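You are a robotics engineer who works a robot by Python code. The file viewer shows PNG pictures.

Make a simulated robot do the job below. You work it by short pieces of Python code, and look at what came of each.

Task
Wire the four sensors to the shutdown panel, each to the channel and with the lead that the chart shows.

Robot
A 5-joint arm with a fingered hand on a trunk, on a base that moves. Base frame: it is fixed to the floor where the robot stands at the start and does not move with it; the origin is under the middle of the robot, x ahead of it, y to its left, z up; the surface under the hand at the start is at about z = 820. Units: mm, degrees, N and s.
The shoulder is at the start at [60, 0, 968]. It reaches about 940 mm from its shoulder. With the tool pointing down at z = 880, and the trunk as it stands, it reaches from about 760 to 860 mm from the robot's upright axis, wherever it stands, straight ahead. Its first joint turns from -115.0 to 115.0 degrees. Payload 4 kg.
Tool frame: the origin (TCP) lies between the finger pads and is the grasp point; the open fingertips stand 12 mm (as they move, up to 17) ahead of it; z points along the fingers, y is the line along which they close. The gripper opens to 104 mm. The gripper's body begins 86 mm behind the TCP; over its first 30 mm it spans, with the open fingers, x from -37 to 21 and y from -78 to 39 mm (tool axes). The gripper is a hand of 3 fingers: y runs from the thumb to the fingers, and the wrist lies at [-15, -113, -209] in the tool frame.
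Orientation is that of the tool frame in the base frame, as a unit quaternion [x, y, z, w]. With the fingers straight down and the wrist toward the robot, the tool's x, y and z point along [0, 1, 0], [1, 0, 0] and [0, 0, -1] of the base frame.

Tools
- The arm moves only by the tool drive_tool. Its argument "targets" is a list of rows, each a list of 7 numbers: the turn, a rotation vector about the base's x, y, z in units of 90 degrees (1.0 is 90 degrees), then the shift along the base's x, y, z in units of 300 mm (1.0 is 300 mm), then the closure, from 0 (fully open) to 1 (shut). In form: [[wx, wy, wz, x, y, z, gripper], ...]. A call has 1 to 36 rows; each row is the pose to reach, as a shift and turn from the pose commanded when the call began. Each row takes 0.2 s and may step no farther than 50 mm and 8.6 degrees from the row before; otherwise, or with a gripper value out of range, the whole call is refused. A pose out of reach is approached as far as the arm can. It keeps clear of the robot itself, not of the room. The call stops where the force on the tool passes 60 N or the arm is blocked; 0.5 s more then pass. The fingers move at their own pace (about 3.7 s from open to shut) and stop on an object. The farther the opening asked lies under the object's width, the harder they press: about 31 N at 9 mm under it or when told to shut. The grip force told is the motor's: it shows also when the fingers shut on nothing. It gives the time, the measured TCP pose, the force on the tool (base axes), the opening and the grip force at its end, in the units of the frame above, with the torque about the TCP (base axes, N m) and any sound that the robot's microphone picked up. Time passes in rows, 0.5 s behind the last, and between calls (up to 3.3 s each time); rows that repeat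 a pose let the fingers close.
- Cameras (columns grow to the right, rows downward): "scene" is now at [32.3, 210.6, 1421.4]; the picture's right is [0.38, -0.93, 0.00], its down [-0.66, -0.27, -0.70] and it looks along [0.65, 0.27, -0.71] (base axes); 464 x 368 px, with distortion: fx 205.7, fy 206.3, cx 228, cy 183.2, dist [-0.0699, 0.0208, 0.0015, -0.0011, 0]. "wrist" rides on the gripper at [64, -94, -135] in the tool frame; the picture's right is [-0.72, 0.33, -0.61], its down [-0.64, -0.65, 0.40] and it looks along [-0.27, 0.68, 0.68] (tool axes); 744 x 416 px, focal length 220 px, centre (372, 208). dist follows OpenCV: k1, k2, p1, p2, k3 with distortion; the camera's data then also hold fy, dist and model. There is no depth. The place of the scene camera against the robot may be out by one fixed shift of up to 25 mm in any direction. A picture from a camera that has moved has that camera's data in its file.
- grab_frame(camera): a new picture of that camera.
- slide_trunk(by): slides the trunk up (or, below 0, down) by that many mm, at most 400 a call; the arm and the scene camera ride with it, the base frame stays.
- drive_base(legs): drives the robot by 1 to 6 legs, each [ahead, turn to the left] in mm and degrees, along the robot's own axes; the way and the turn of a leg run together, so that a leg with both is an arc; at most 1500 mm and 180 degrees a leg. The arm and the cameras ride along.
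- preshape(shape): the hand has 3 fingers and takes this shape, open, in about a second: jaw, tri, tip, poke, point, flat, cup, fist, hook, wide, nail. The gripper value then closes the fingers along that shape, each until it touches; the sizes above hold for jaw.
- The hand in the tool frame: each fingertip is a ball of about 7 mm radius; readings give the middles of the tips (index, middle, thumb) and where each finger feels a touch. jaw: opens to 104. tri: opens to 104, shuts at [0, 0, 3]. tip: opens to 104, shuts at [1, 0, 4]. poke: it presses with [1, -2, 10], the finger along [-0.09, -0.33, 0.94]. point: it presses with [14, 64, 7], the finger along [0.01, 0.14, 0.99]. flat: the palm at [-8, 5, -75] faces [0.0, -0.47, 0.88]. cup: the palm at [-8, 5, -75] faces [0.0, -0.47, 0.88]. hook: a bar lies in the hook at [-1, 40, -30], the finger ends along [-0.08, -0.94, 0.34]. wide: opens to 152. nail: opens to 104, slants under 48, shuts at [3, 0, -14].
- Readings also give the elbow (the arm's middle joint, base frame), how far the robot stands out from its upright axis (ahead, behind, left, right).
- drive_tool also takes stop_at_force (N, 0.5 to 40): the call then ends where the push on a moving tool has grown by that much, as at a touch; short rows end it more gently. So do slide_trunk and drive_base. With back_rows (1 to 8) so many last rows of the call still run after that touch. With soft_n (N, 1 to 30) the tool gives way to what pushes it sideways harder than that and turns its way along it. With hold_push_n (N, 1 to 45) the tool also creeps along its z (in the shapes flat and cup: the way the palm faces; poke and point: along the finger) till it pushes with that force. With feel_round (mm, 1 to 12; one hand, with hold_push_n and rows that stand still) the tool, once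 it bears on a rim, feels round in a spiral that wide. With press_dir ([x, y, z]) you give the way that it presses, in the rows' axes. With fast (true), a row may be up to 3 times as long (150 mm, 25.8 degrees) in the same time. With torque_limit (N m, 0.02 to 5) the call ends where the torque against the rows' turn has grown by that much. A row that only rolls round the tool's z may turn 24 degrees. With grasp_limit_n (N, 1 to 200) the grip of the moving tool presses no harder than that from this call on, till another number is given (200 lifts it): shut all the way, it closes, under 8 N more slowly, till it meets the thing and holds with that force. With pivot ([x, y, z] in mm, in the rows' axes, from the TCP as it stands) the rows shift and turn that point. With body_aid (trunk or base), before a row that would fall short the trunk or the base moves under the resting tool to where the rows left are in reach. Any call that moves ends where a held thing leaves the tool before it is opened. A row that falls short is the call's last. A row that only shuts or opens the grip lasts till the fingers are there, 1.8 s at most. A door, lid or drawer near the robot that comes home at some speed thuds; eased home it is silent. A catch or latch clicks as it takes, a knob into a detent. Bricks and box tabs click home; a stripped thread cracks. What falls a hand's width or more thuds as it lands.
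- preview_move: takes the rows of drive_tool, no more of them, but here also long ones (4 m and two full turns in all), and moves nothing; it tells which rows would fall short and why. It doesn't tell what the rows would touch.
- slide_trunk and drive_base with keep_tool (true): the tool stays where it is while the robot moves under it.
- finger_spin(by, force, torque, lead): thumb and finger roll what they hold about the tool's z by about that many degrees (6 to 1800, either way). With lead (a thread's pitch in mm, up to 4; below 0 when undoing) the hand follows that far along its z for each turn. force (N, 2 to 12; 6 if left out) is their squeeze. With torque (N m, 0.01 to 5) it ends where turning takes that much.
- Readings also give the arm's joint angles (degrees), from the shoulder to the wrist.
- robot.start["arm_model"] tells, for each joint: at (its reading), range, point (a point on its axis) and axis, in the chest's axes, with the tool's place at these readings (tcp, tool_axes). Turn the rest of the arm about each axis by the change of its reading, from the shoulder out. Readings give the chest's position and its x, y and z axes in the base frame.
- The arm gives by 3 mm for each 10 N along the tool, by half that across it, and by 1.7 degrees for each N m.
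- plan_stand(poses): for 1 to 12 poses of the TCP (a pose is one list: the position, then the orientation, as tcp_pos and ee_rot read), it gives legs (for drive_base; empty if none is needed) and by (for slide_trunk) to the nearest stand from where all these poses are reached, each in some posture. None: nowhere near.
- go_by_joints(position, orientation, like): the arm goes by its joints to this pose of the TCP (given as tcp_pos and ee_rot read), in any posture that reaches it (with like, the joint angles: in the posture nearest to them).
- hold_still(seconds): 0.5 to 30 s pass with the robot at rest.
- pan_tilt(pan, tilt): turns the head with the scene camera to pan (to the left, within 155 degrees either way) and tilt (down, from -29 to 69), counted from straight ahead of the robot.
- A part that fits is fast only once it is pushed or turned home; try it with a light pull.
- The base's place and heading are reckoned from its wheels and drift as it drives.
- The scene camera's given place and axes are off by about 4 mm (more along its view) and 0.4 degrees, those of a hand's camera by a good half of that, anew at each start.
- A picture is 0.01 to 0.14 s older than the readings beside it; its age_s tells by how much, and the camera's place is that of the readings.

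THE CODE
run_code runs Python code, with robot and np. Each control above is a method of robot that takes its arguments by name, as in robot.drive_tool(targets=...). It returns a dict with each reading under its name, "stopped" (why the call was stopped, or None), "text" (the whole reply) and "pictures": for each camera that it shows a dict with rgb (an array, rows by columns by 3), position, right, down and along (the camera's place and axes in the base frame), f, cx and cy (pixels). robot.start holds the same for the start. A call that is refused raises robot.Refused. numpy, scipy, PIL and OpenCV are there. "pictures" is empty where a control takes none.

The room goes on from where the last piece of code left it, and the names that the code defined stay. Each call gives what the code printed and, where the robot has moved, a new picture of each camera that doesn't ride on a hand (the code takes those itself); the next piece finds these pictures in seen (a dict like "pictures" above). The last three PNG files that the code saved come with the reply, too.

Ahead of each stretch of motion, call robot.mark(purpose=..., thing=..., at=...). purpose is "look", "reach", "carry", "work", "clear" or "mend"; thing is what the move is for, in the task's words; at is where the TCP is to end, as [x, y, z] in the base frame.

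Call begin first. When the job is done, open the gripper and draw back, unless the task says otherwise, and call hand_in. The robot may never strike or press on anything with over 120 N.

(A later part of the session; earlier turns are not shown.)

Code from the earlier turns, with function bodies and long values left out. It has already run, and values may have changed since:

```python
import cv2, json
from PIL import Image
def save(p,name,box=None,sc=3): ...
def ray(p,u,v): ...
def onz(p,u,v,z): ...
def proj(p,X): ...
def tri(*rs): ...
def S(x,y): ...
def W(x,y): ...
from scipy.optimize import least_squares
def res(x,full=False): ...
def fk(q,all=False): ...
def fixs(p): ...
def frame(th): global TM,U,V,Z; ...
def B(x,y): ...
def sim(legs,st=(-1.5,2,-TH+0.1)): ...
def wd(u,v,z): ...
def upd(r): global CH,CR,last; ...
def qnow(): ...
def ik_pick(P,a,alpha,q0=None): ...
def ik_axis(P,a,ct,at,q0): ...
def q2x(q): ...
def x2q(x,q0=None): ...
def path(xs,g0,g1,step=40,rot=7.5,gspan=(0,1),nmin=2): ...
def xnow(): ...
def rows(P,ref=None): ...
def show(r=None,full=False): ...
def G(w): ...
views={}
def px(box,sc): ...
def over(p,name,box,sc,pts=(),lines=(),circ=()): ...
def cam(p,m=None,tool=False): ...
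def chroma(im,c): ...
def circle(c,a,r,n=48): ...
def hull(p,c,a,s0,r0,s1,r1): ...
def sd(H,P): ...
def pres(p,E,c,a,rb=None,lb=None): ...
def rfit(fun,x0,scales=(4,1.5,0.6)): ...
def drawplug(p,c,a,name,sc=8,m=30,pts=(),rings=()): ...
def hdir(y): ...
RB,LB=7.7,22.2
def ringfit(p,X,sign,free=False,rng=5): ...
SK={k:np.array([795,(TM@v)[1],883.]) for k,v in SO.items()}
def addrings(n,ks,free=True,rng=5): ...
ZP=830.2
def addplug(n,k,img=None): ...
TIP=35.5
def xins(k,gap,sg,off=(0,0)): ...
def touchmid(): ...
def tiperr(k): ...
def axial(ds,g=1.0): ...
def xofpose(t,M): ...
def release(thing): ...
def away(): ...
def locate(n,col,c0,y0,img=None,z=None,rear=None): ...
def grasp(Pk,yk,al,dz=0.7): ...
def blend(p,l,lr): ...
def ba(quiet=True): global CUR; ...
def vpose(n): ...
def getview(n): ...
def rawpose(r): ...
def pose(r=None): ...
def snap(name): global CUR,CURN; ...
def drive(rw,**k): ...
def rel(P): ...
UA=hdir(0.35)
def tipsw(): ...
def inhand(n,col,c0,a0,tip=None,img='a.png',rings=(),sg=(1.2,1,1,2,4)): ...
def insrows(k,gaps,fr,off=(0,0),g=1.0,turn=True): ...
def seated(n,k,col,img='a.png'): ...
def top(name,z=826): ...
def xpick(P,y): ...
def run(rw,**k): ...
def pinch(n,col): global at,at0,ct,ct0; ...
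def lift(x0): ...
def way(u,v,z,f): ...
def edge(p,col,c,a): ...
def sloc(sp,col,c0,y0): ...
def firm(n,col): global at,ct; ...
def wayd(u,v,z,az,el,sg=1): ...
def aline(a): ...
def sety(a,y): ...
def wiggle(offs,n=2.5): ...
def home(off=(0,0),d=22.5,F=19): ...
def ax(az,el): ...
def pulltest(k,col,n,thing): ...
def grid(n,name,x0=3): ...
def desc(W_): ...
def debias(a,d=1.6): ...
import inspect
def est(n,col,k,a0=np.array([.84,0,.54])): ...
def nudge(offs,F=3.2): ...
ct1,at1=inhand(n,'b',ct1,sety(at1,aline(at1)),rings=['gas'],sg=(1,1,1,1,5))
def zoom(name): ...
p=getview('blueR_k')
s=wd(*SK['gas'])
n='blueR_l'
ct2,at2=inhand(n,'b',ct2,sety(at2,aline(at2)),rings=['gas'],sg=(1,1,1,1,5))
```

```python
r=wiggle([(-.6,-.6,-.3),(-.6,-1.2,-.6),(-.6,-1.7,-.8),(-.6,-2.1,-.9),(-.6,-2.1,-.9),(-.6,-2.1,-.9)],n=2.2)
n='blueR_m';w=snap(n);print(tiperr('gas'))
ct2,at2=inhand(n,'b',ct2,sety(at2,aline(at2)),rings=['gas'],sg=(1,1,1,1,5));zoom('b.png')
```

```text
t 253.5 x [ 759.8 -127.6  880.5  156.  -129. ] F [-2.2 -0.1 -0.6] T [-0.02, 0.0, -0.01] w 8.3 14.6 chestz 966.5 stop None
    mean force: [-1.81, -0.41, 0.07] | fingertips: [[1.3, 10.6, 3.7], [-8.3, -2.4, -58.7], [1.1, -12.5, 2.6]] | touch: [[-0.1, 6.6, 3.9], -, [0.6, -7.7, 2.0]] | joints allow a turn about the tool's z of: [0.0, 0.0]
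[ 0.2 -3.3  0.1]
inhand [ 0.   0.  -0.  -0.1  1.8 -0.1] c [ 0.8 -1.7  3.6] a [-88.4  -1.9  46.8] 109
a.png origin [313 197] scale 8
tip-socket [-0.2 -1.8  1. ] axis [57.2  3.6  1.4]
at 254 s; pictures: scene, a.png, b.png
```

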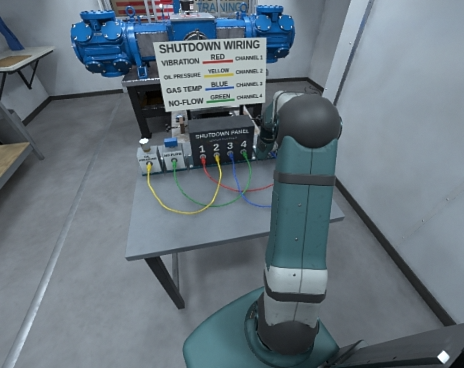

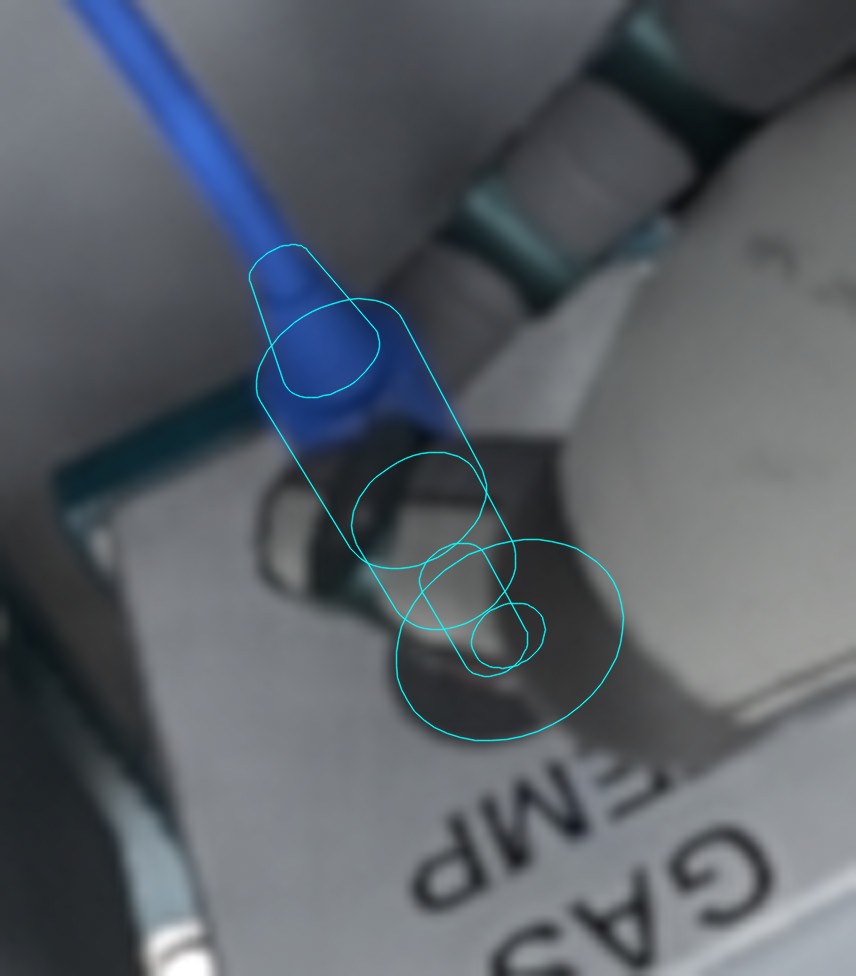

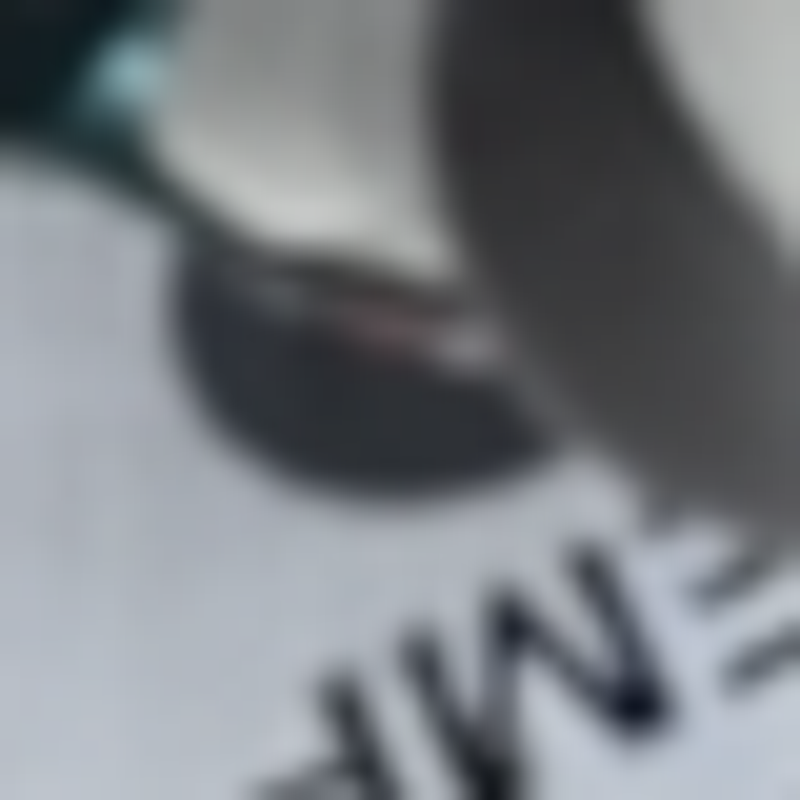

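```python
S=8;bx=(345,260,410,335)
def up(n): return cv2.resize(views[n]['rgb'][bx[1]:bx[3],bx[0]:bx[2]].astype(np.float32).mean(2),None,fx=S,fy=S,interpolation=cv2.INTER_CUBIC)
# rectify each view onto the face plane (v,z), then align by the text
def rect(n,d=(0,0)):
    p=getview(n);vv,zz=np.meshgrid(np.arange(25,-25,-.125),np.arange(45,-10,-.125))
    X=(np.stack([vv*0,vv+d[0],zz+d[1]],-1).reshape(-1,3)+SK['gas'])@TM
    m=proj(p,X).reshape(*vv.shape,2).astype(np.float32)
    return cv2.remap(p['rgb'].astype(np.float32).mean(2),m[...,0],m[...,1],cv2.INTER_CUBIC)
ref=rect('blueR_i');mask=np.zeros(ref.shape,bool);mask[20:280,170:390]=1;mask[280:350,250:390]=1
outs=[];DD={}
for n in ['blueR_i','blueR_j','blueR_k','blueR_l','blueR_m']:
    def e(d):
        a=rect(n,d)[mask][::7];b=ref[mask][::7];return (a-a.mean())/a.std()-(b-b.mean())/b.std()
    d=least_squares(lambda x:e(x-10),[10.,10.],diff_step=.02).x-10;DD[n]=d
    im=rect(n,d);im=im/im[255:265,290:330].mean()
    o=np.clip(im[230:440,80:320]*620,0,255).astype(np.uint8);o=cv2.cvtColor(cv2.resize(o,None,fx=2,fy=2),cv2.COLOR_GRAY2RGB)
    cv2.circle(o,(240,260),69,(255,0,0),1)
    p=getview(n);t,M=vpose(n);pc=cam(views[n],tool=True)
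    c,a=np.array([.5,-2,4.]),sety(at1,-.035);E=edge(pc,'b',c,a);e2=np.cross(a,[0,1,0]);x=np.zeros(5)
    un=lambda x:(c+x[:3],(a+np.radians(x[3])*e2)/np.linalg.norm(a+np.radians(x[3])*e2))
    for th in (2,1):
        r_=pres(pc,E,*un(x))-x[4];Ei=E[abs(r_)<th];x=rfit(lambda x:np.r_[(pres(pc,Ei,*un(x))-x[4])/1.2,x/[1,1,1,5,.5]],x,(3,)).x
    c,a=un(x);q=TM@(t+M@(c+TIP*a));C=TM@p['position'];q=C+(q-C)*(SK['gas'][0]-C[0])/(q[0]-C[0])-SK['gas'];q=q[1:]-d
    cv2.circle(o,(int(240-16*q[0]),int(260-16*q[1])),64,(0,255,255),1);print(n,d,x,q);outs.append(o)
outs.append(outs[0]*0)
Image.fromarray(np.vstack([np.hstack(outs[:3]),np.hstack(outs[3:])])).save('b.png')
```

```text
blueR_i [0. 0.] [-0.2 -0.3 -0.   0.  -0.2] [ 3.3 -6.7]
blueR_j [-0.   0.4] [-0.  -0.3 -0.  -0.2 -0.1] [ 1.2 -2. ]
blueR_k [-0.5  0.3] [ 0.1  0.  -0.1  0.4 -0.1] [1.3 0.1]
blueR_l [-0.1 -0.8] [-0.1 -0.  -0.2  0.9 -0.2] [1.7 2.4]
blueR_m [-1.6  0.2] [ 0.1  0.1 -0.2  1.  -0. ] [-0.8  1.3]
at 254 s; pictures: b.png
```

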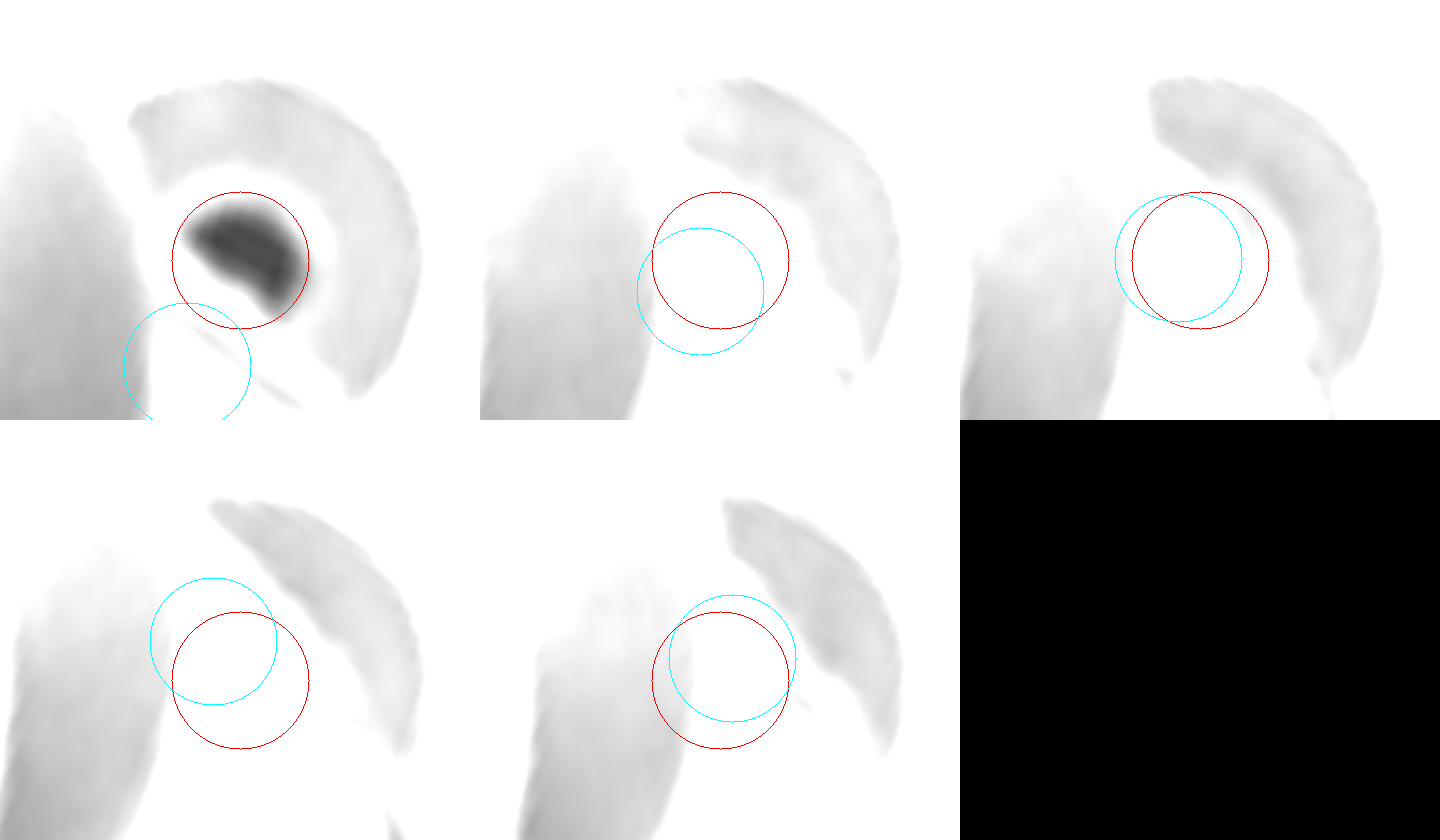

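```python
outs=[];QQ={'i':(3.3,-6.7),'j':(1.2,-2),'k':(1.3,.1),'l':(1.7,2.4),'m':(-.8,1.3)}
for n,d in DD.items():
    im=rect(n,d);im=im/im[255:265,290:330].mean();q=QQ[n[-1]]
    o=np.clip((im[230:440,80:320]-.1)*380,0,255).astype(np.uint8);o=cv2.cvtColor(cv2.resize(o,None,fx=2,fy=2),cv2.COLOR_GRAY2RGB)
    for a in np.radians(np.arange(0,360,15)):
        cv2.circle(o,(int(240+69*np.cos(a)),int(260+69*np.sin(a))),1,(255,0,0),-1)
        cv2.circle(o,(int(240-16*q[0]+64*np.cos(a)),int(260-16*q[1]+64*np.sin(a))),1,(0,255,255),-1)
    outs.append(o)
outs.append(outs[0]*0)
Image.fromarray(np.vstack([np.hstack(outs[:3]),np.hstack(outs[3:])])).save('b.png')
```

```text
at 254 s; pictures: b.png
```

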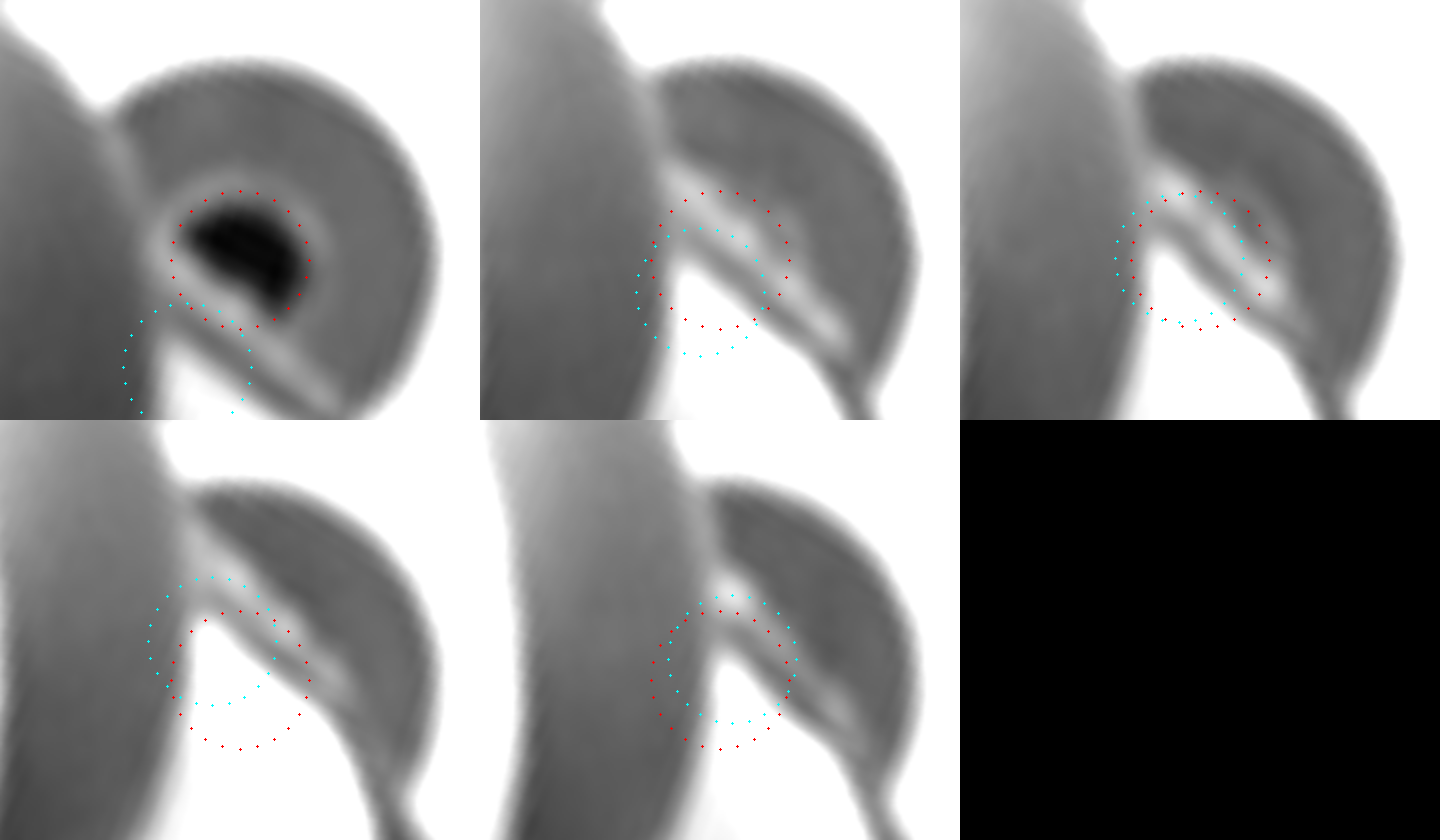

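```python
r=wiggle([(-.3,a,b) for a,b in [(.8,-.1),(1.6,-.2),(2.2,-.2),(2.8,-.2),(3.3,-.3),(3.7,-.7),(3.9,-1.2),(3.9,-1.7),(3.6,-2.1),(3.6,-2.1)]],n=2.5)
n='blueR_n';w=snap(n);print(tiperr('gas'))
ct2,at2=inhand(n,'b',ct2,sety(at2,aline(at2)),rings=['gas'],sg=(1,1,1,1,5))
```

```text
t 256.1 x [ 759.5 -121.6  878.   156.1 -128.5] F [-4.8  1.  -1.2] T [-0.03, 0.05, 0.01] w 9.4 16.3 chestz 966.4 stop None
    fingertips: [[1.3, 10.6, 3.7], [-7.5, -1.9, -60.0], [-3.5, -12.2, 2.2]] | touch: [[-0.3, 6.8, 4.2], -, [-1.1, -7.7, 2.1]] | joints allow a turn about the tool's z of: [0.0, 0.0]
[-0.2  2.7 -2.4]
inhand [-0.4  0.1 -0.3 -0.4  2.1 -0.5] c [ 0.3 -1.6  3.3] a [-89.   14.9  43. ] 93
a.png origin [311 200] scale 8
tip-socket [-1.2  9.5 -4.9] axis [56.  11.5 -4.5]
at 256 s; pictures: scene, a.png
```

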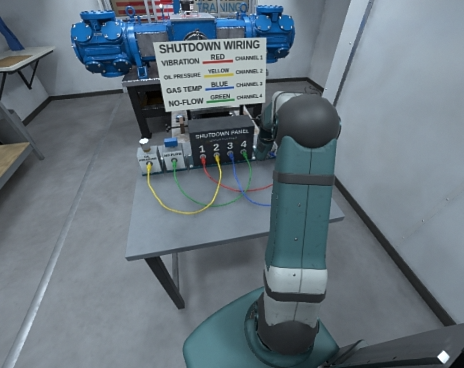

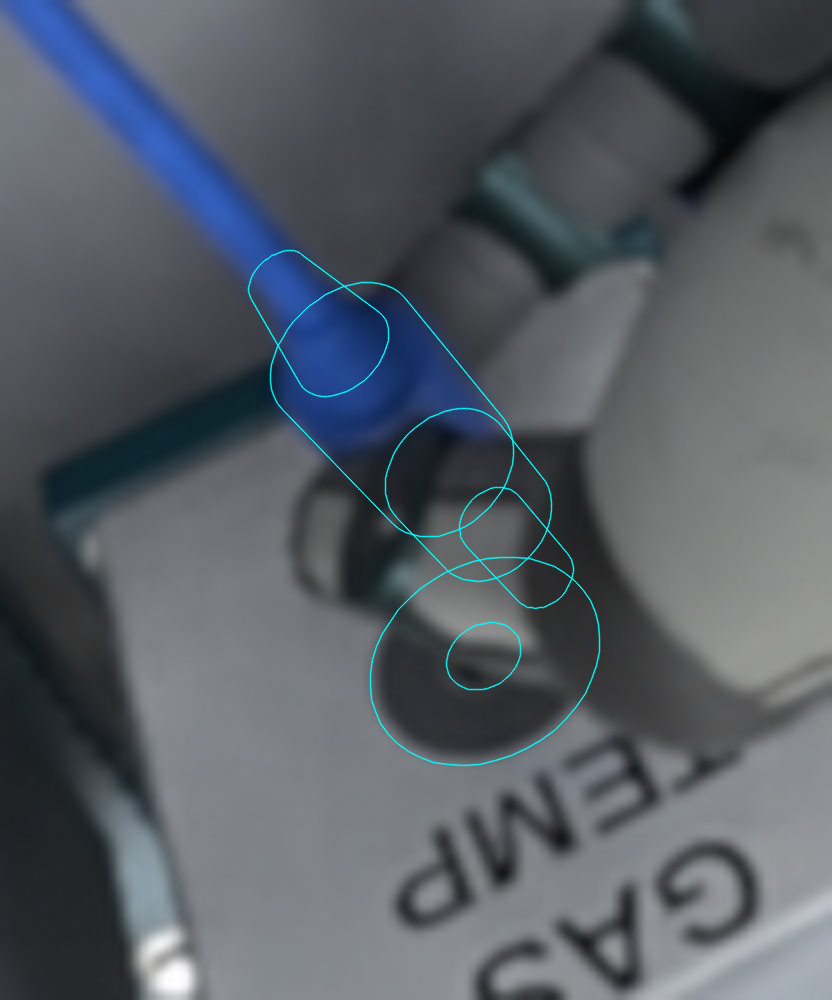

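```python
robot.mark(purpose='mend',thing='blue plug at the gas temp sensor',at=list(pose()[0]-3*UA))
r=drive(axial([-2,-4]))
n='blueR_p';w=snap(n)
a_=at2
for i in range(2): ct2,a_=inhand(n,'b',ct2,sety(a_,aline(a_)),rings=['gas'],sg=(1,1,1,2,6))
at2=a_;zoom('b.png')
```

```text
t 256.9 x [ 757.7 -122.4  879.9  155.9 -128.5] F [0.1 0.8 0.1] T [0.01, 0.0, -0.02] w 10.5 14.5 chestz 966.5 stop None
    fingertips: [[1.3, 10.6, 3.7], [-8.1, -1.8, -58.5], [3.1, -13.5, 3.4]] | touch: [[0.5, 7.5, 4.2], -, [2.8, -8.4, 3.1]] | joints allow a turn about the tool's z of: [0.0, 0.0]
inhand [ 1.7 -0.1  1.  -3.4 -8.8  0. ] c [ 2.  -1.7  4.4] a [-81.7 -12.8  56.2] 112
a.png origin [314 194] scale 8
tip-socket [-3.  -3.2 -0.2] axis [57.  -5.6  1.9]
inhand [ 0.1  0.1  0.1 -2.8 -1.1  0. ] c [ 2.1 -1.6  4.5] a [-80.7 -11.7  57.8] 115
a.png origin [314 194] scale 8
tip-socket [-3.1 -3.6 -1.1] axis [57.  -6.   0.7]
at 257 s; pictures: scene, a.png, b.png
```

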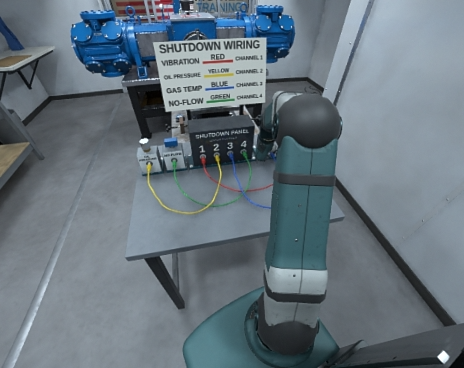

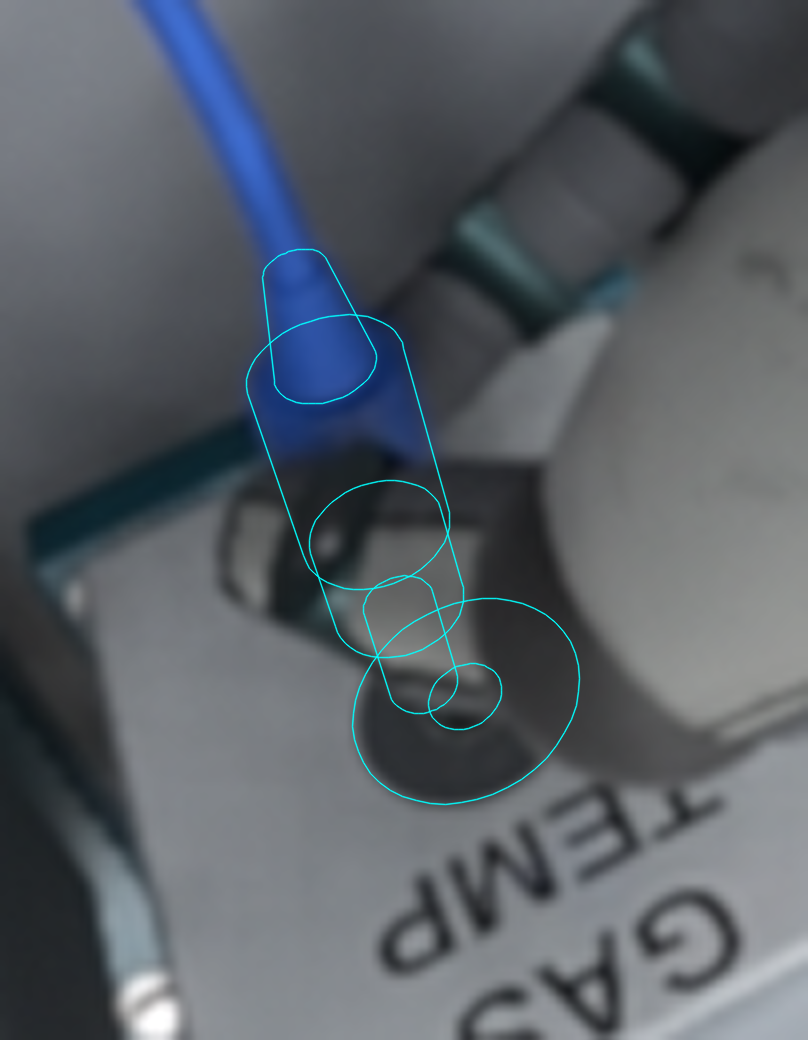

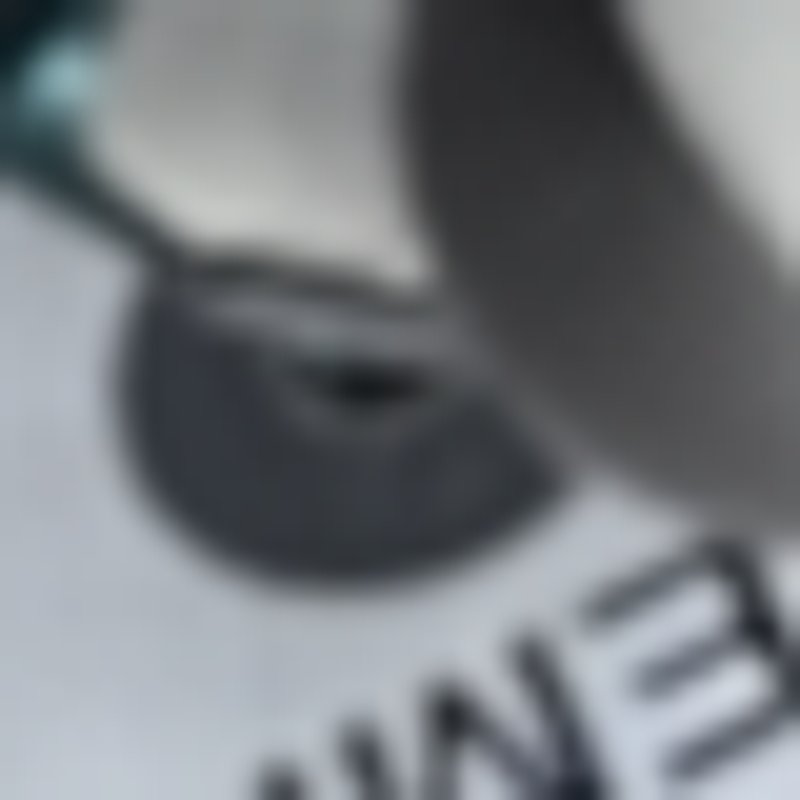

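```python
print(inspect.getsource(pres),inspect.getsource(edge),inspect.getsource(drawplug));print(TIP,LB)
ns=['yelR_j','yelR_k','yelR_m','yelR_o','yelR_or','g2_k','g2_l','g2_or','blueR_g','blueR_f','blueR_j','blueR_k','blueR_m','blueR_n','blueR_p']
ims=[]
for n in ns:
    a=views[n]['rgb'][218:262,334:378].astype(np.float32);ch={'y':a[...,0],'g':a[...,1],'b':a[...,2]}[n[0]]
    a=np.clip(a/np.percentile(ch,99)*255,0,255).astype(np.uint8);a=cv2.resize(a,None,fx=7,fy=7,interpolation=cv2.INTER_CUBIC);cv2.putText(a,n,(190,20),0,.6,(255,0,0),2);ims.append(a);print(n,views[n]['tips'][0],views[n]['tips'][2])
Image.fromarray(np.vstack([np.hstack(ims[i:i+5]) for i in (0,5,10)])).save('b.png')
```

```text
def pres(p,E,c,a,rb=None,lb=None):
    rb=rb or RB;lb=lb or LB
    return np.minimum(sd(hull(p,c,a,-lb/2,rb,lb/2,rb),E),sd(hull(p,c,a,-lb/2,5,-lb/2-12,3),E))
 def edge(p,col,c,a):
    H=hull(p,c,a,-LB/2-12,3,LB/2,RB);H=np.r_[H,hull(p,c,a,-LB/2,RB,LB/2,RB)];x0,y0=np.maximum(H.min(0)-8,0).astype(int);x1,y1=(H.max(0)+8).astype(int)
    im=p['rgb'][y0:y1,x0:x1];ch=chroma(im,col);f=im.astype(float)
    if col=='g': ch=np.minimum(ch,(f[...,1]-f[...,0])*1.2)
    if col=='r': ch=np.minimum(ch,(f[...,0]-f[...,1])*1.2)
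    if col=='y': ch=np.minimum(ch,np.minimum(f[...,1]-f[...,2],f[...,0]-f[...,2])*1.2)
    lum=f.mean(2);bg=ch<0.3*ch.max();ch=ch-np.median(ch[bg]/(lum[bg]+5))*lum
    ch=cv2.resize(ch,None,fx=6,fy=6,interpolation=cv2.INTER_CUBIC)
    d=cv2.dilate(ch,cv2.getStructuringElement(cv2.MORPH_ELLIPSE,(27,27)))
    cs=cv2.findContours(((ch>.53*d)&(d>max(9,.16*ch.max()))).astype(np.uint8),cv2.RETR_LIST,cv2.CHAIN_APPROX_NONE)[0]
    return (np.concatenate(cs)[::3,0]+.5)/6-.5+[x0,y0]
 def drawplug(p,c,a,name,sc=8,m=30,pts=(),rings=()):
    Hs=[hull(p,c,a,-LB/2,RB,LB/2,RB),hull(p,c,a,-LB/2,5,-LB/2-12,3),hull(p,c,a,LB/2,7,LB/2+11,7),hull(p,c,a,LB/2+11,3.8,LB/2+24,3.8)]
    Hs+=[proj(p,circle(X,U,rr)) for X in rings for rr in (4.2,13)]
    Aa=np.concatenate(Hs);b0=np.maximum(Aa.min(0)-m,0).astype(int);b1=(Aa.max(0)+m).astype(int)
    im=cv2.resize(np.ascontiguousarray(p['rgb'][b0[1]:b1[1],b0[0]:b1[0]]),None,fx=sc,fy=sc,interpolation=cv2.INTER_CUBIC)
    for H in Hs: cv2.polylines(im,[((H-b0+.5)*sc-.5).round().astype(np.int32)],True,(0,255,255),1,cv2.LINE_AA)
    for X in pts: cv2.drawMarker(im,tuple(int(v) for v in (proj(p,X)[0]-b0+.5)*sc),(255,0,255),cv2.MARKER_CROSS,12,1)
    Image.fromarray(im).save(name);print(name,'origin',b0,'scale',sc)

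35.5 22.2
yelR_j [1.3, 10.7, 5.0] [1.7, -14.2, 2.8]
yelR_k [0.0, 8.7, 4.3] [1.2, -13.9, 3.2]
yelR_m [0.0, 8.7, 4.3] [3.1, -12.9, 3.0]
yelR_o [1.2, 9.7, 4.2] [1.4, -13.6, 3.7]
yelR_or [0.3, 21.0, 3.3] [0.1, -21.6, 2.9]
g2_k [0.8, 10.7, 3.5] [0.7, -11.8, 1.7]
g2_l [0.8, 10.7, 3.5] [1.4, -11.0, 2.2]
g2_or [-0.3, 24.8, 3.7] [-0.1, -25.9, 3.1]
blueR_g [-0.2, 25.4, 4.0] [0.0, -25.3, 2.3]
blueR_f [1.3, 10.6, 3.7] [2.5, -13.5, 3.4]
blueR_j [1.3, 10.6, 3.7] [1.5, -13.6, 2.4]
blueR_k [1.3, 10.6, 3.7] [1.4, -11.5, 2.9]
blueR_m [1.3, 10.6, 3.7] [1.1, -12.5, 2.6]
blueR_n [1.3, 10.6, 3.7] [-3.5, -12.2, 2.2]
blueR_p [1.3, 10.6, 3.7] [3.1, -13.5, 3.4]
at 257 s; pictures: b.png
```

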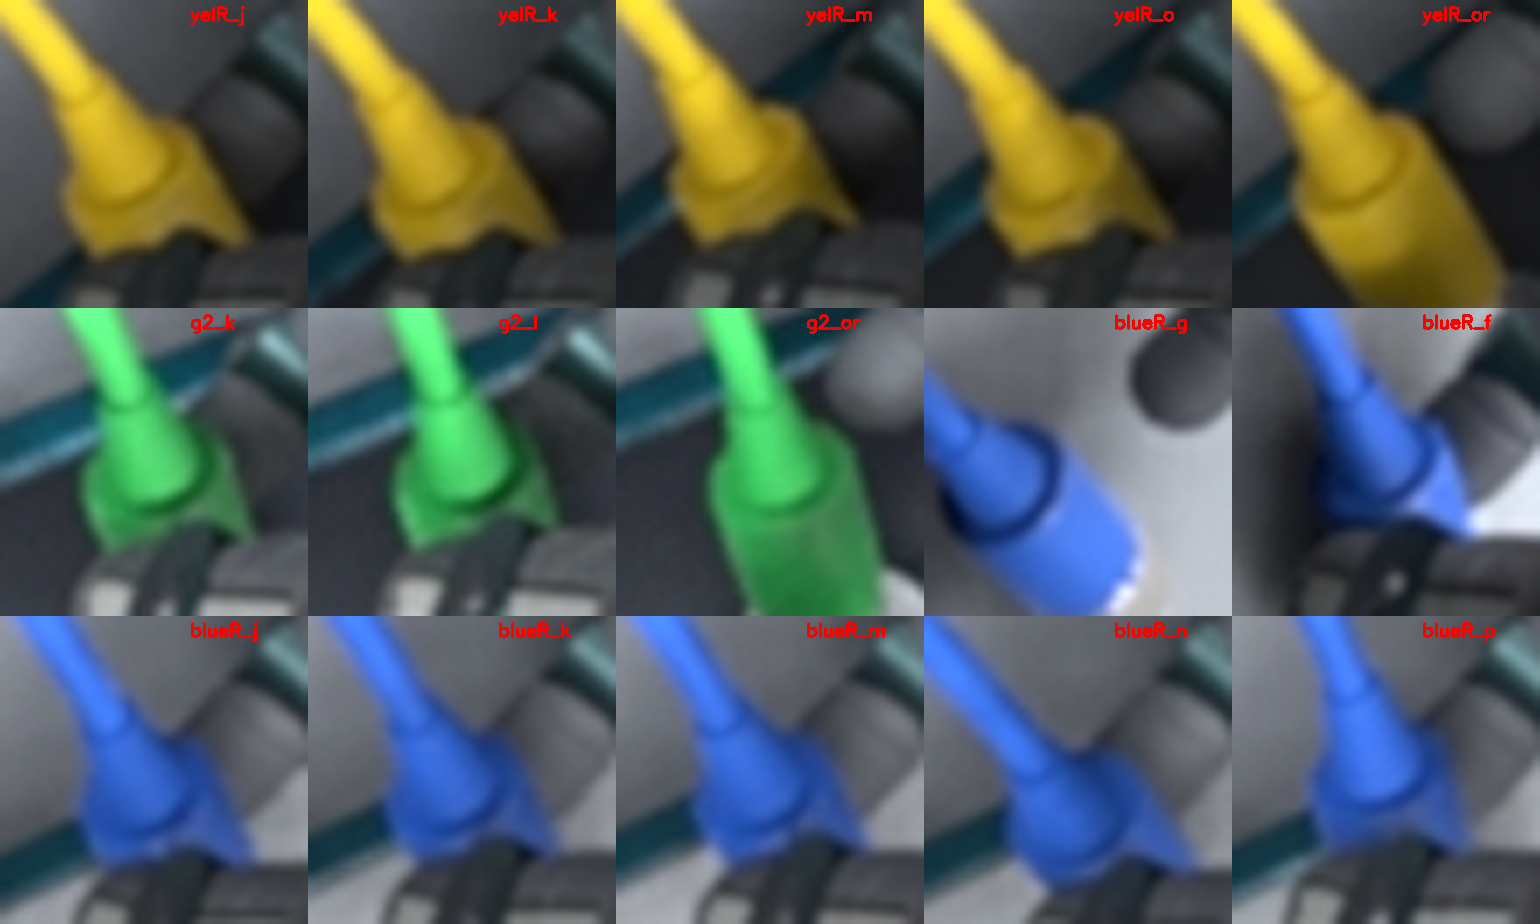

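```python
from scipy import ndimage as ndi
from scipy.optimize import minimize,brentq
def arcs(n,c,a,L1=12.,r1=2.75,r2=5.9):
    p=cam(views[n],tool=True);Y=np.log(views[n]['rgb'].astype(float)@[.299,.587,.114]+3)
    w=p['position']-c;w-=(w@a)*a;w/=np.linalg.norm(w);s=np.cross(a,w);out=[]
    d=proj(p,c+a)[0]-proj(p,c)[0];d/=np.linalg.norm(d);dn=np.array([d[1],-d[0]])
    for ax,r,sp in ((-LB/2-L1,r1,50),(-LB/2,r2,65)):
        th=np.radians(np.linspace(-sp,sp,21))[:,None];X=c+ax*a;u=np.cos(th)*w+np.sin(th)*s
        P0=proj(p,X+r*u);tn=np.gradient(P0,axis=0);nr=np.c_[tn[:,1],-tn[:,0]];nr/=np.linalg.norm(nr,axis=1)[:,None]
        Yc=Y[200:290,320:400];g=lambda P:ndi.map_coordinates(Yc,[P[:,1]-200,P[:,0]-320],order=3).mean()
        sc=lambda o:-(g(P0+o+1.2*nr)+g(P0+o-1.2*nr)-2*g(P0+o))
        ss=np.arange(-4,4.1,.5);s0=ss[np.argmin([sc(t*d) for t in ss])]
        f=minimize(lambda x:sc(x[0]*d+x[1]*dn),[s0,0],method='Nelder-Mead',options=dict(initial_simplex=[[s0,0],[s0+.4,0],[s0,.4]],xatol=.02,fatol=1e-5))
        out.append(np.r_[f.x,-f.fun*10])
    return np.array(out)
np.set_printoptions(precision=2,suppress=True)
for n,k,col in (('yelR_or','2','y'),('g2_or','4','g'),('yelR_o','2','y'),('g2_o','4','g'),('redR_r','vib','r')):
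    t,M=vpose(n);a=M.T@UA;c=M.T@(wd(*SK[k])-(TIP-13)*UA-t);o=arcs(n,c,a);print(n,a,o.ravel(),'diff',o[1,:2]-o[0,:2])
t,M=vpose('blueR_g');a=M.T@hdir(-72);c=M.T@(wd(486.2,-201.3,ZP)-t);o=arcs('blueR_g',c,a);print('g',a,o.ravel(),'diff',o[1,:2]-o[0,:2])
for n,c,a in (('blueR_j',[.4,-2.2,4.1],[-.874,-.035,.485]),('blueR_k',[.6,-2,3.9],[-.876,-.035,.48]),('blueR_l',[.4,-2,3.8],[-.88,-.035,.473]),('blueR_m',[.6,-1.9,3.8],[-.881,-.035,.471]),('blueR_n',[.3,-1.6,3.3],[-.91,.08,.41]),('blueR_p',ct2,at2)):
    a=np.array(a)/np.linalg.norm(a);o=arcs(n,np.array(c),a);print(n,a,o.ravel(),'diff',o[1,:2]-o[0,:2])
```

```text
yelR_or [-0.91  0.    0.41] [-2.1   2.99  1.28 -1.69  2.01  2.07] diff [ 0.41 -0.98]
g2_or [-0.76  0.01  0.65] [-1.83  0.56  1.12 -1.27  0.59  2.37] diff [0.56 0.03]
yelR_o [-0.91  0.    0.41] [-1.18 -1.02  0.26 -0.88  1.38  1.06] diff [0.3 2.4]
g2_o [-0.76  0.    0.65] [-2.94  0.86  1.65 -2.11  0.88  3.84] diff [0.83 0.02]
redR_r [-0.97 -0.09  0.22] [-2.38  2.65  0.77 -1.65  2.91  2.61] diff [0.73 0.27]
g [-0.78  0.28  0.56] [0.22 0.3  2.1  0.58 0.02 6.39] diff [ 0.35 -0.27]
blueR_j [-0.87 -0.03  0.48] [ 2.22  0.17  1.78  1.18 -0.    2.63] diff [-1.05 -0.17]
blueR_k [-0.88 -0.04  0.48] [1.88 0.29 1.42 1.11 0.23 2.78] diff [-0.77 -0.06]
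blueR_l [-0.88 -0.04  0.47] [ 3.47 -0.08  1.31  1.99  0.11  2.38] diff [-1.48  0.19]
blueR_m [-0.88 -0.04  0.47] [ 2.15  0.03  1.93  1.34 -0.13  2.46] diff [-0.81 -0.16]
blueR_n [-0.91  0.08  0.41] [-4.32 -0.24  0.41  4.83 -0.21  2.05] diff [9.15 0.03]
blueR_p [-0.81 -0.12  0.58] [ 0.05 -0.17  1.5   0.16  0.19  3.05] diff [0.11 0.36]
at 257 s; pictures: none, as the robot has not moved
```

```python
L1=12.6
def fit2(n,col,c0,a0,k,d=(0,0),mid=None,verbose=True):
    p=cam(views[n],tool=True);T=np.array(views[n]['tips']);m=(T[0]+T[2])/2+[-.3,.3,0] if mid is None else mid
    c,a=np.array(c0,float),np.array(a0)/np.linalg.norm(a0)
    for it in range(3):
        o=arcs(n,c,a,L1);dd=proj(p,c+a)[0]-proj(p,c)[0];dd/=np.linalg.norm(dd);dn=np.array([dd[1],-dd[0]])
        def apex(c,a):
            w=p['position']-c;w-=(w@a)*a;w/=np.linalg.norm(w)
            return proj(p,np.array([c-(LB/2+L1)*a+2.75*.88*w,c-LB/2*a+5.9*.85*w]))
        obs=apex(c,a)+o[:,:1]*dd+o[:,1:2]*dn;E=edge(p,col,c,a);r_=pres(p,E,c,a);E=E[abs(r_+.2)<1.3]
        E=E[(E-proj(p,c-LB/2*a)[0])@dd>1]
        e1=np.array([0,1.,0]);e2=np.cross(a,e1)
        def un(x):
            b=a+np.radians(x[3])*e1+np.radians(x[4])*e2;return c+x[:3],b/np.linalg.norm(b)
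        def e(x):
            cc,aa=un(x);q=apex(cc,aa)-obs;dm=m-cc
            return np.r_[q@dd/.15,q@dn/.2,(pres(p,E,cc,aa)-x[5])/1.2,x[5]/.5,(dm-(dm@aa)*aa)/.8,dm@aa/4,x[3:5]/30]
        c,a=un(least_squares(e,np.zeros(6),diff_step=None,loss='soft_l1',f_scale=3).x)
    t,M=vpose(n);print(n,'c',c,'a',a,'tip',TM@(t+M@(c+TIP*a))-SK[k]-np.r_[0,d],'ax',TM@M@a*57.3,o[:,2])
    return c,a
for n in ('yelR_j','yelR_k','yelR_m','yelR_o'): fit2(n,'y',[1,-1.3,3.8],[-.9,-.02,.43],'2')
for n in ('g2_j','g2_k','g2_l','g2_m','g2_o'): fit2(n,'g',[1,-1.,3.3],[-.76,0,.65],'4')
for n in ('blueR_i','blueR_j','blueR_k','blueR_l','blueR_m'): fit2(n,'b',[.2,-2.2,4.1],[-.88,.03,.47],'gas',DD[n])
fit2('blueR_n','b',[-1,-2.2,4.1],[-.88,.25,.41],'gas')
fit2('blueR_f','b',[1.9,-.8,3.7],[-.82,0,.56],'gas')
c3,a3=fit2('blueR_p','b',ct2,at2,'gas')
```

```text
yelR_j c [ 2.39 -2.09  3.99] a [-0.88  0.03  0.48] tip [-5.32 -0.08 -2.67] ax [57.13 -0.91 -4.26] [1.06 1.91]
yelR_k c [ 3.01 -3.5   3.7 ] a [-0.87  0.02  0.49] tip [ 3.45 -0.98 -1.99] ax [57.07 -2.07 -4.66] [0.84 1.44]
yelR_m c [ 3.57 -2.12  4.1 ] a [-0.89 -0.04  0.45] tip [11.12 -0.03 -1.54] ax [57.19 -3.38 -1.17] [0.77 1.24]
yelR_o c [-1.32 -1.4  -0.58] a [-0.98 -0.13  0.12] tip [10.41  8.1  16.04] ax [54.2   4.72 17.97] [0.53 0.45]
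g2_j c [ 0.93 -0.48  4.21] a [-0.75  0.06  0.66] tip [-4.79  1.2  -1.09] ax [57.22  1.9  -2.26] [1.92 4.18]
g2_k c [ 2.09 -1.06  2.69] a [-0.77  0.04  0.63] tip [ 2.08  1.18 -0.01] ax [57.22  2.93 -0.42] [2.25 4.2 ]
g2_l c [ 1.26 -0.58  3.77] a [-0.77 -0.01  0.64] tip [6.   1.28 1.22] ax [57.27  0.47  1.77] [2.08 4.98]
g2_m c [ 3.66 -0.96  1.44] a [-0.76  0.04  0.65] tip [9.54 1.88 0.24] ax [57.23  1.96 -1.96] [1.74 2.7 ]
g2_o c [ 1.3  -0.06  4.23] a [-0.77 -0.    0.64] tip [11.77  1.13 -0.11] ax [57.29  0.64  0.88] [1.64 3.85]
blueR_i c [ 1.61 -1.66  3.26] a [-0.8   0.11  0.58] tip [-14.61   3.23  -4.18] ax [56.67  4.07 -7.45] [1.28 3.13]
blueR_j c [ 2.21 -1.95  3.16] a [-0.79  0.12  0.61] tip [-8.08  0.87 -5.17] ax [ 56.27   1.41 -10.72] [1.82 2.61]
blueR_k c [ 1.36 -0.94  4.07] a [-0.81  0.09  0.57] tip [-0.84  1.5  -7.22] ax [56.67  2.21 -8.19] [1.47 2.83]
blueR_l c [ 2.22 -1.72  2.06] a [-0.78  0.17  0.6 ] tip [-4.15  2.59 -6.13] ax [ 55.7    3.44 -12.99] [1.32 2.35]
blueR_m c [ 1.66 -1.4   3.54] a [-0.81  0.1   0.57] tip [-1.34 -1.02 -5.86] ax [56.61  2.46 -8.51] [1.96 2.49]
blueR_n c [-9.56 -1.65  2.26] a [-0.98  0.15 -0.13] tip [-0.98 28.03 11.5 ] ax [43.59 33.65 15.83] [2.99 0.87]
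blueR_f c [ 3.92 -0.77  1.16] a [-0.79  0.11  0.61] tip [-304.99 -108.47  -53.39] ax [  6.89 -56.85  -2.07] [2.42 3.5 ]
blueR_p c [ 2.89 -1.44  3.45] a [-0.79 -0.04  0.61] tip [-4.3  -2.11 -3.71] ax [57.   -4.4  -3.91] [1.53 3.04]
at 257 s; pictures: none, as the robot has not moved
```

```python
def snapn(n,N=10):
    w=snap(n);w['rgb']=np.mean([robot.grab_frame(camera='wrist')['pictures']['wrist']['rgb'] for i in range(N)],0).round().astype(np.uint8);return w
def talign(n):
    def e(d):
        a=rect(n,d)[mask][::7];b=ref[mask][::7];return (a-a.mean())/a.std()-(b-b.mean())/b.std()
    DD[n]=least_squares(lambda x:e(x-10),[10.,10.],diff_step=.02,loss='soft_l1',f_scale=.3).x-10;print('d',DD[n]);return DD[n]
d=talign('blueR_p')
ct=.65*c3+.35*ct2;at=.65*a3+.35*at2;at/=np.linalg.norm(at);print(tiperr('gas'))
robot.mark(purpose='work',thing='blue plug into the gas temp sensor',at=list(wd(*SK['gas'])-24*UA))
r=drive(insrows('gas',[3.8,3.6,3.3],[.45,.85,1.0],off=(d[0]+.2,d[1])))
n='blueR_q';w=snapn(n);d=talign(n);print(tiperr('gas')-np.r_[0,d])
c3,a3=fit2(n,'b',ct,at,'gas',d);print(arcs(n,ct,at))
t,M=pose();drawplug(getview(n),t+M@ct,M@at,'a.png',rings=[wd(*SK['gas'])])
```

```text
d [-0.11  0.65]
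[-3.85 -2.62 -2.8 ]
t 258.1 x [ 757.26 -123.63  880.    153.15 -134.52] F [-0.2   0.53  0.6 ] T [-0.01, 0.01, 0.0] w 10.5 14.2 chestz 966.5 stop None
    fingertips: [[1.3, 10.6, 3.7], [-8.1, -1.8, -58.5], [3.1, -13.5, 3.4]] | touch: [[0.7, 6.8, 3.4], -, [2.3, -8.1, 2.8]] | joints allow a turn about the tool's z of: [0.0, 0.0]
d [ 0.17 -0.03]
[-3.97 -0.96 -1.34]
blueR_q c [ 2.33 -1.28  3.49] a [-0.79 -0.02  0.61] tip [-4.    0.27 -2.92] ax [57.21  1.33 -2.93] [1.74 3.29]
[[ 0.62 -0.04  1.72]
 [ 0.87  0.21  3.31]]
a.png origin [314 194] scale 8
at 258 s; pictures: scene, a.png
```

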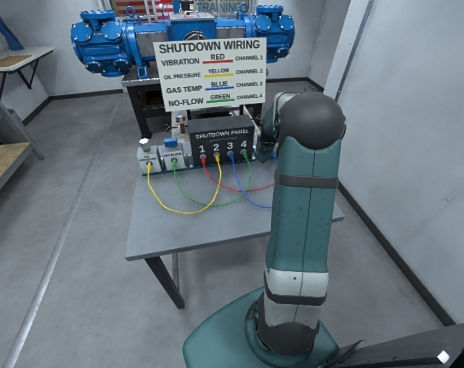

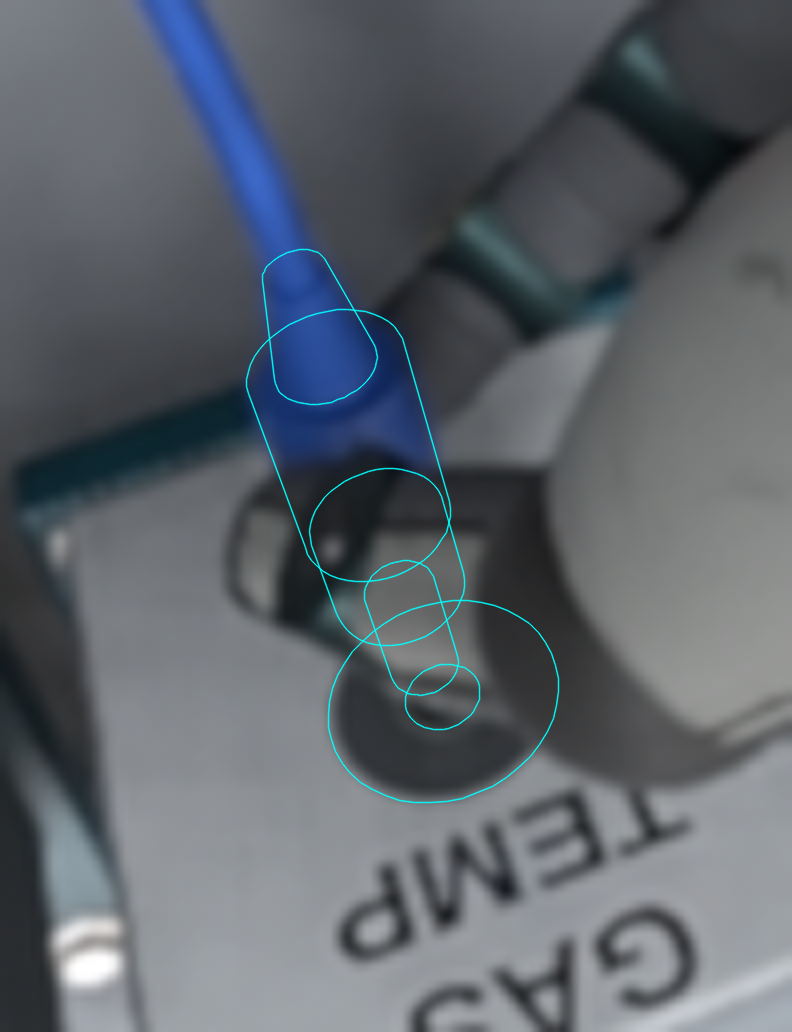

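```python
ct=.6*c3+.4*ct;at=.6*a3+.4*at;at/=np.linalg.norm(at);print(tiperr('gas'))
r=nudge([(.8,.2,1.1),(2,.3,2.1),(3.3,.3,2.1),(4.5,.3,2.1),(6,.3,2.1),(7.5,.3,2.1),(9,.3,2.1),(10.5,.3,2.0)],F=3)
n='blueR_r';w=snapn(n);d=talign(n);print(tiperr('gas'))
c3,a3=fit2(n,'b',ct,at,'gas',d);print(arcs(n,ct,at))
t,M=pose();drawplug(getview(n),t+M@c3,M@a3,'a.png',rings=[wd(*SK['gas'])])
```

```text
[-3.97 -0.06 -2.31]
t 259.7 x [ 759.38 -123.21  881.53  153.04 -134.51] F [-0.65 -0.48  0.6 ] T [0.0, 0.0, -0.01] w 9.9 21.6 chestz 966.5 stop stopped in row 5: the force on the tool changed by as much as was asked; the commanded pose now lies on the row's line, as far along as the tool got
    fingertips: [[1.3, 10.6, 3.7], [-8.1, -1.8, -58.5], [0.1, -12.3, 2.8]] | touch: [[1.2, 6.6, 4.3], -, [1.3, -7.7, 2.1]] | joints allow a turn about the tool's z of: [0.0, 0.0] | stopped in row 5: the force on the tool changed by as much as was asked; the commanded pose now lies on the row's line, as far along as the tool got
d [-0.61 -0.42]
[-1.86  0.42 -0.71]
blueR_r c [ 1.77 -1.27  3.17] a [-0.8   0.1   0.59] tip [-2.08  4.96 -3.4 ] ax [56.49  6.2  -7.33] [1.46 2.48]
[[ 2.67 -2.15  1.45]
 [ 2.33 -1.11  2.62]]
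a.png origin [314 198] scale 8
at 260 s; pictures: scene, a.png
```

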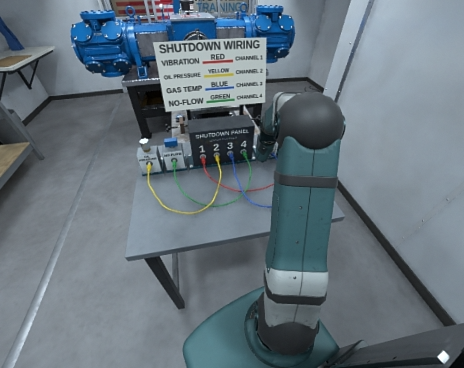

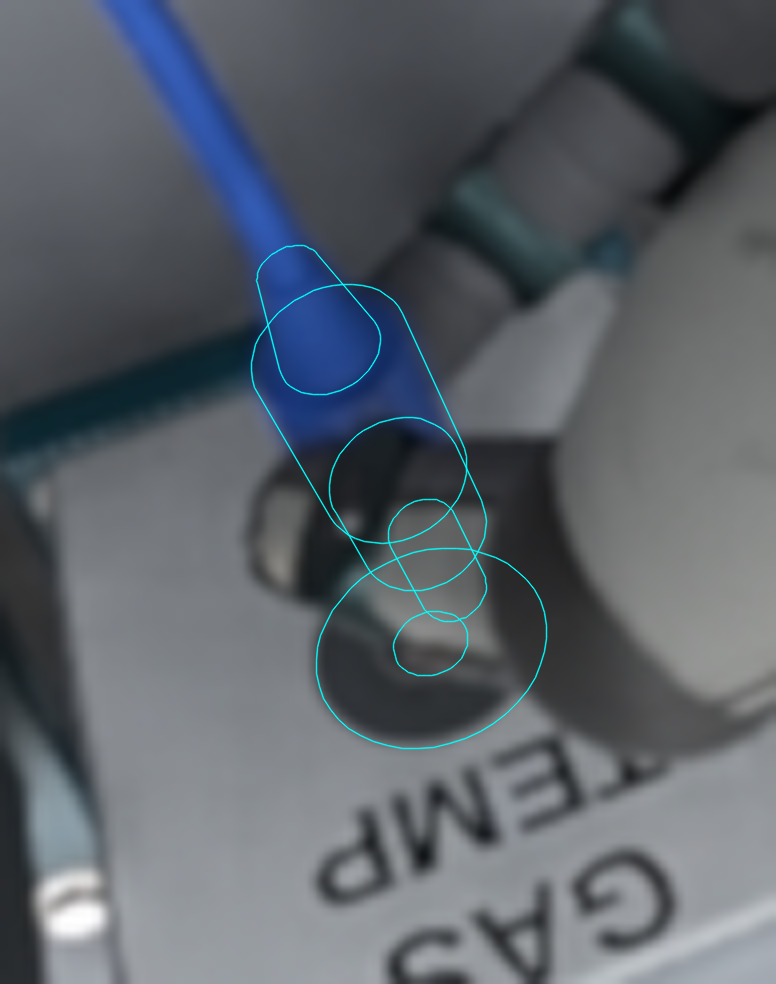

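```python
def shift(offs,**k):
    t,M=pose();a0=M@at;q=ik_axis(t+M@ct,a0,ct,at,qnow());ref_=fk(q)
    return drive(rows([fk(ik_axis(t+M@ct+wd(*o),a0,ct,at,q))+(1,) for o in offs],ref_),**k)
r=shift([(-1.5,-.8,.6),(-2.2,-2,1.5)],grasp_limit_n=14)
n='blueR_s';w=snapn(n);d=talign(n)
c3,a3=fit2(n,'b',c3,a3,'gas',d);print(arcs(n,c3,a3))
t,M=pose();drawplug(getview(n),t+M@c3,M@a3,'a.png',rings=[wd(*SK['gas'])])
```

```text
t 260.6 x [ 757.41 -124.46  882.73  153.1  -134.66] F [ 0.95 -0.32  0.1 ] T [-0.01, -0.01, -0.01] w 12.6 6.8 chestz 966.5 stop None
    fingertips: [[1.3, 10.6, 3.7], [-8.1, -1.8, -58.5], [0.4, -13.5, 3.2]] | touch: [[1.1, 7.2, 3.7], -, [1.3, -8.8, 3.1]] | joints allow a turn about the tool's z of: [0.0, 0.0]
d [-0.13 -0.57]
blueR_s c [ 1.4  -1.41  3.2 ] a [-0.81  0.07  0.58] tip [-3.62  3.11 -0.69] ax [56.74  5.83 -5.5 ] [1.3  2.64]
[[-0.59  0.    1.3 ]
 [-0.   -0.05  2.64]]
a.png origin [315 197] scale 8
at 261 s; pictures: scene, a.png
```

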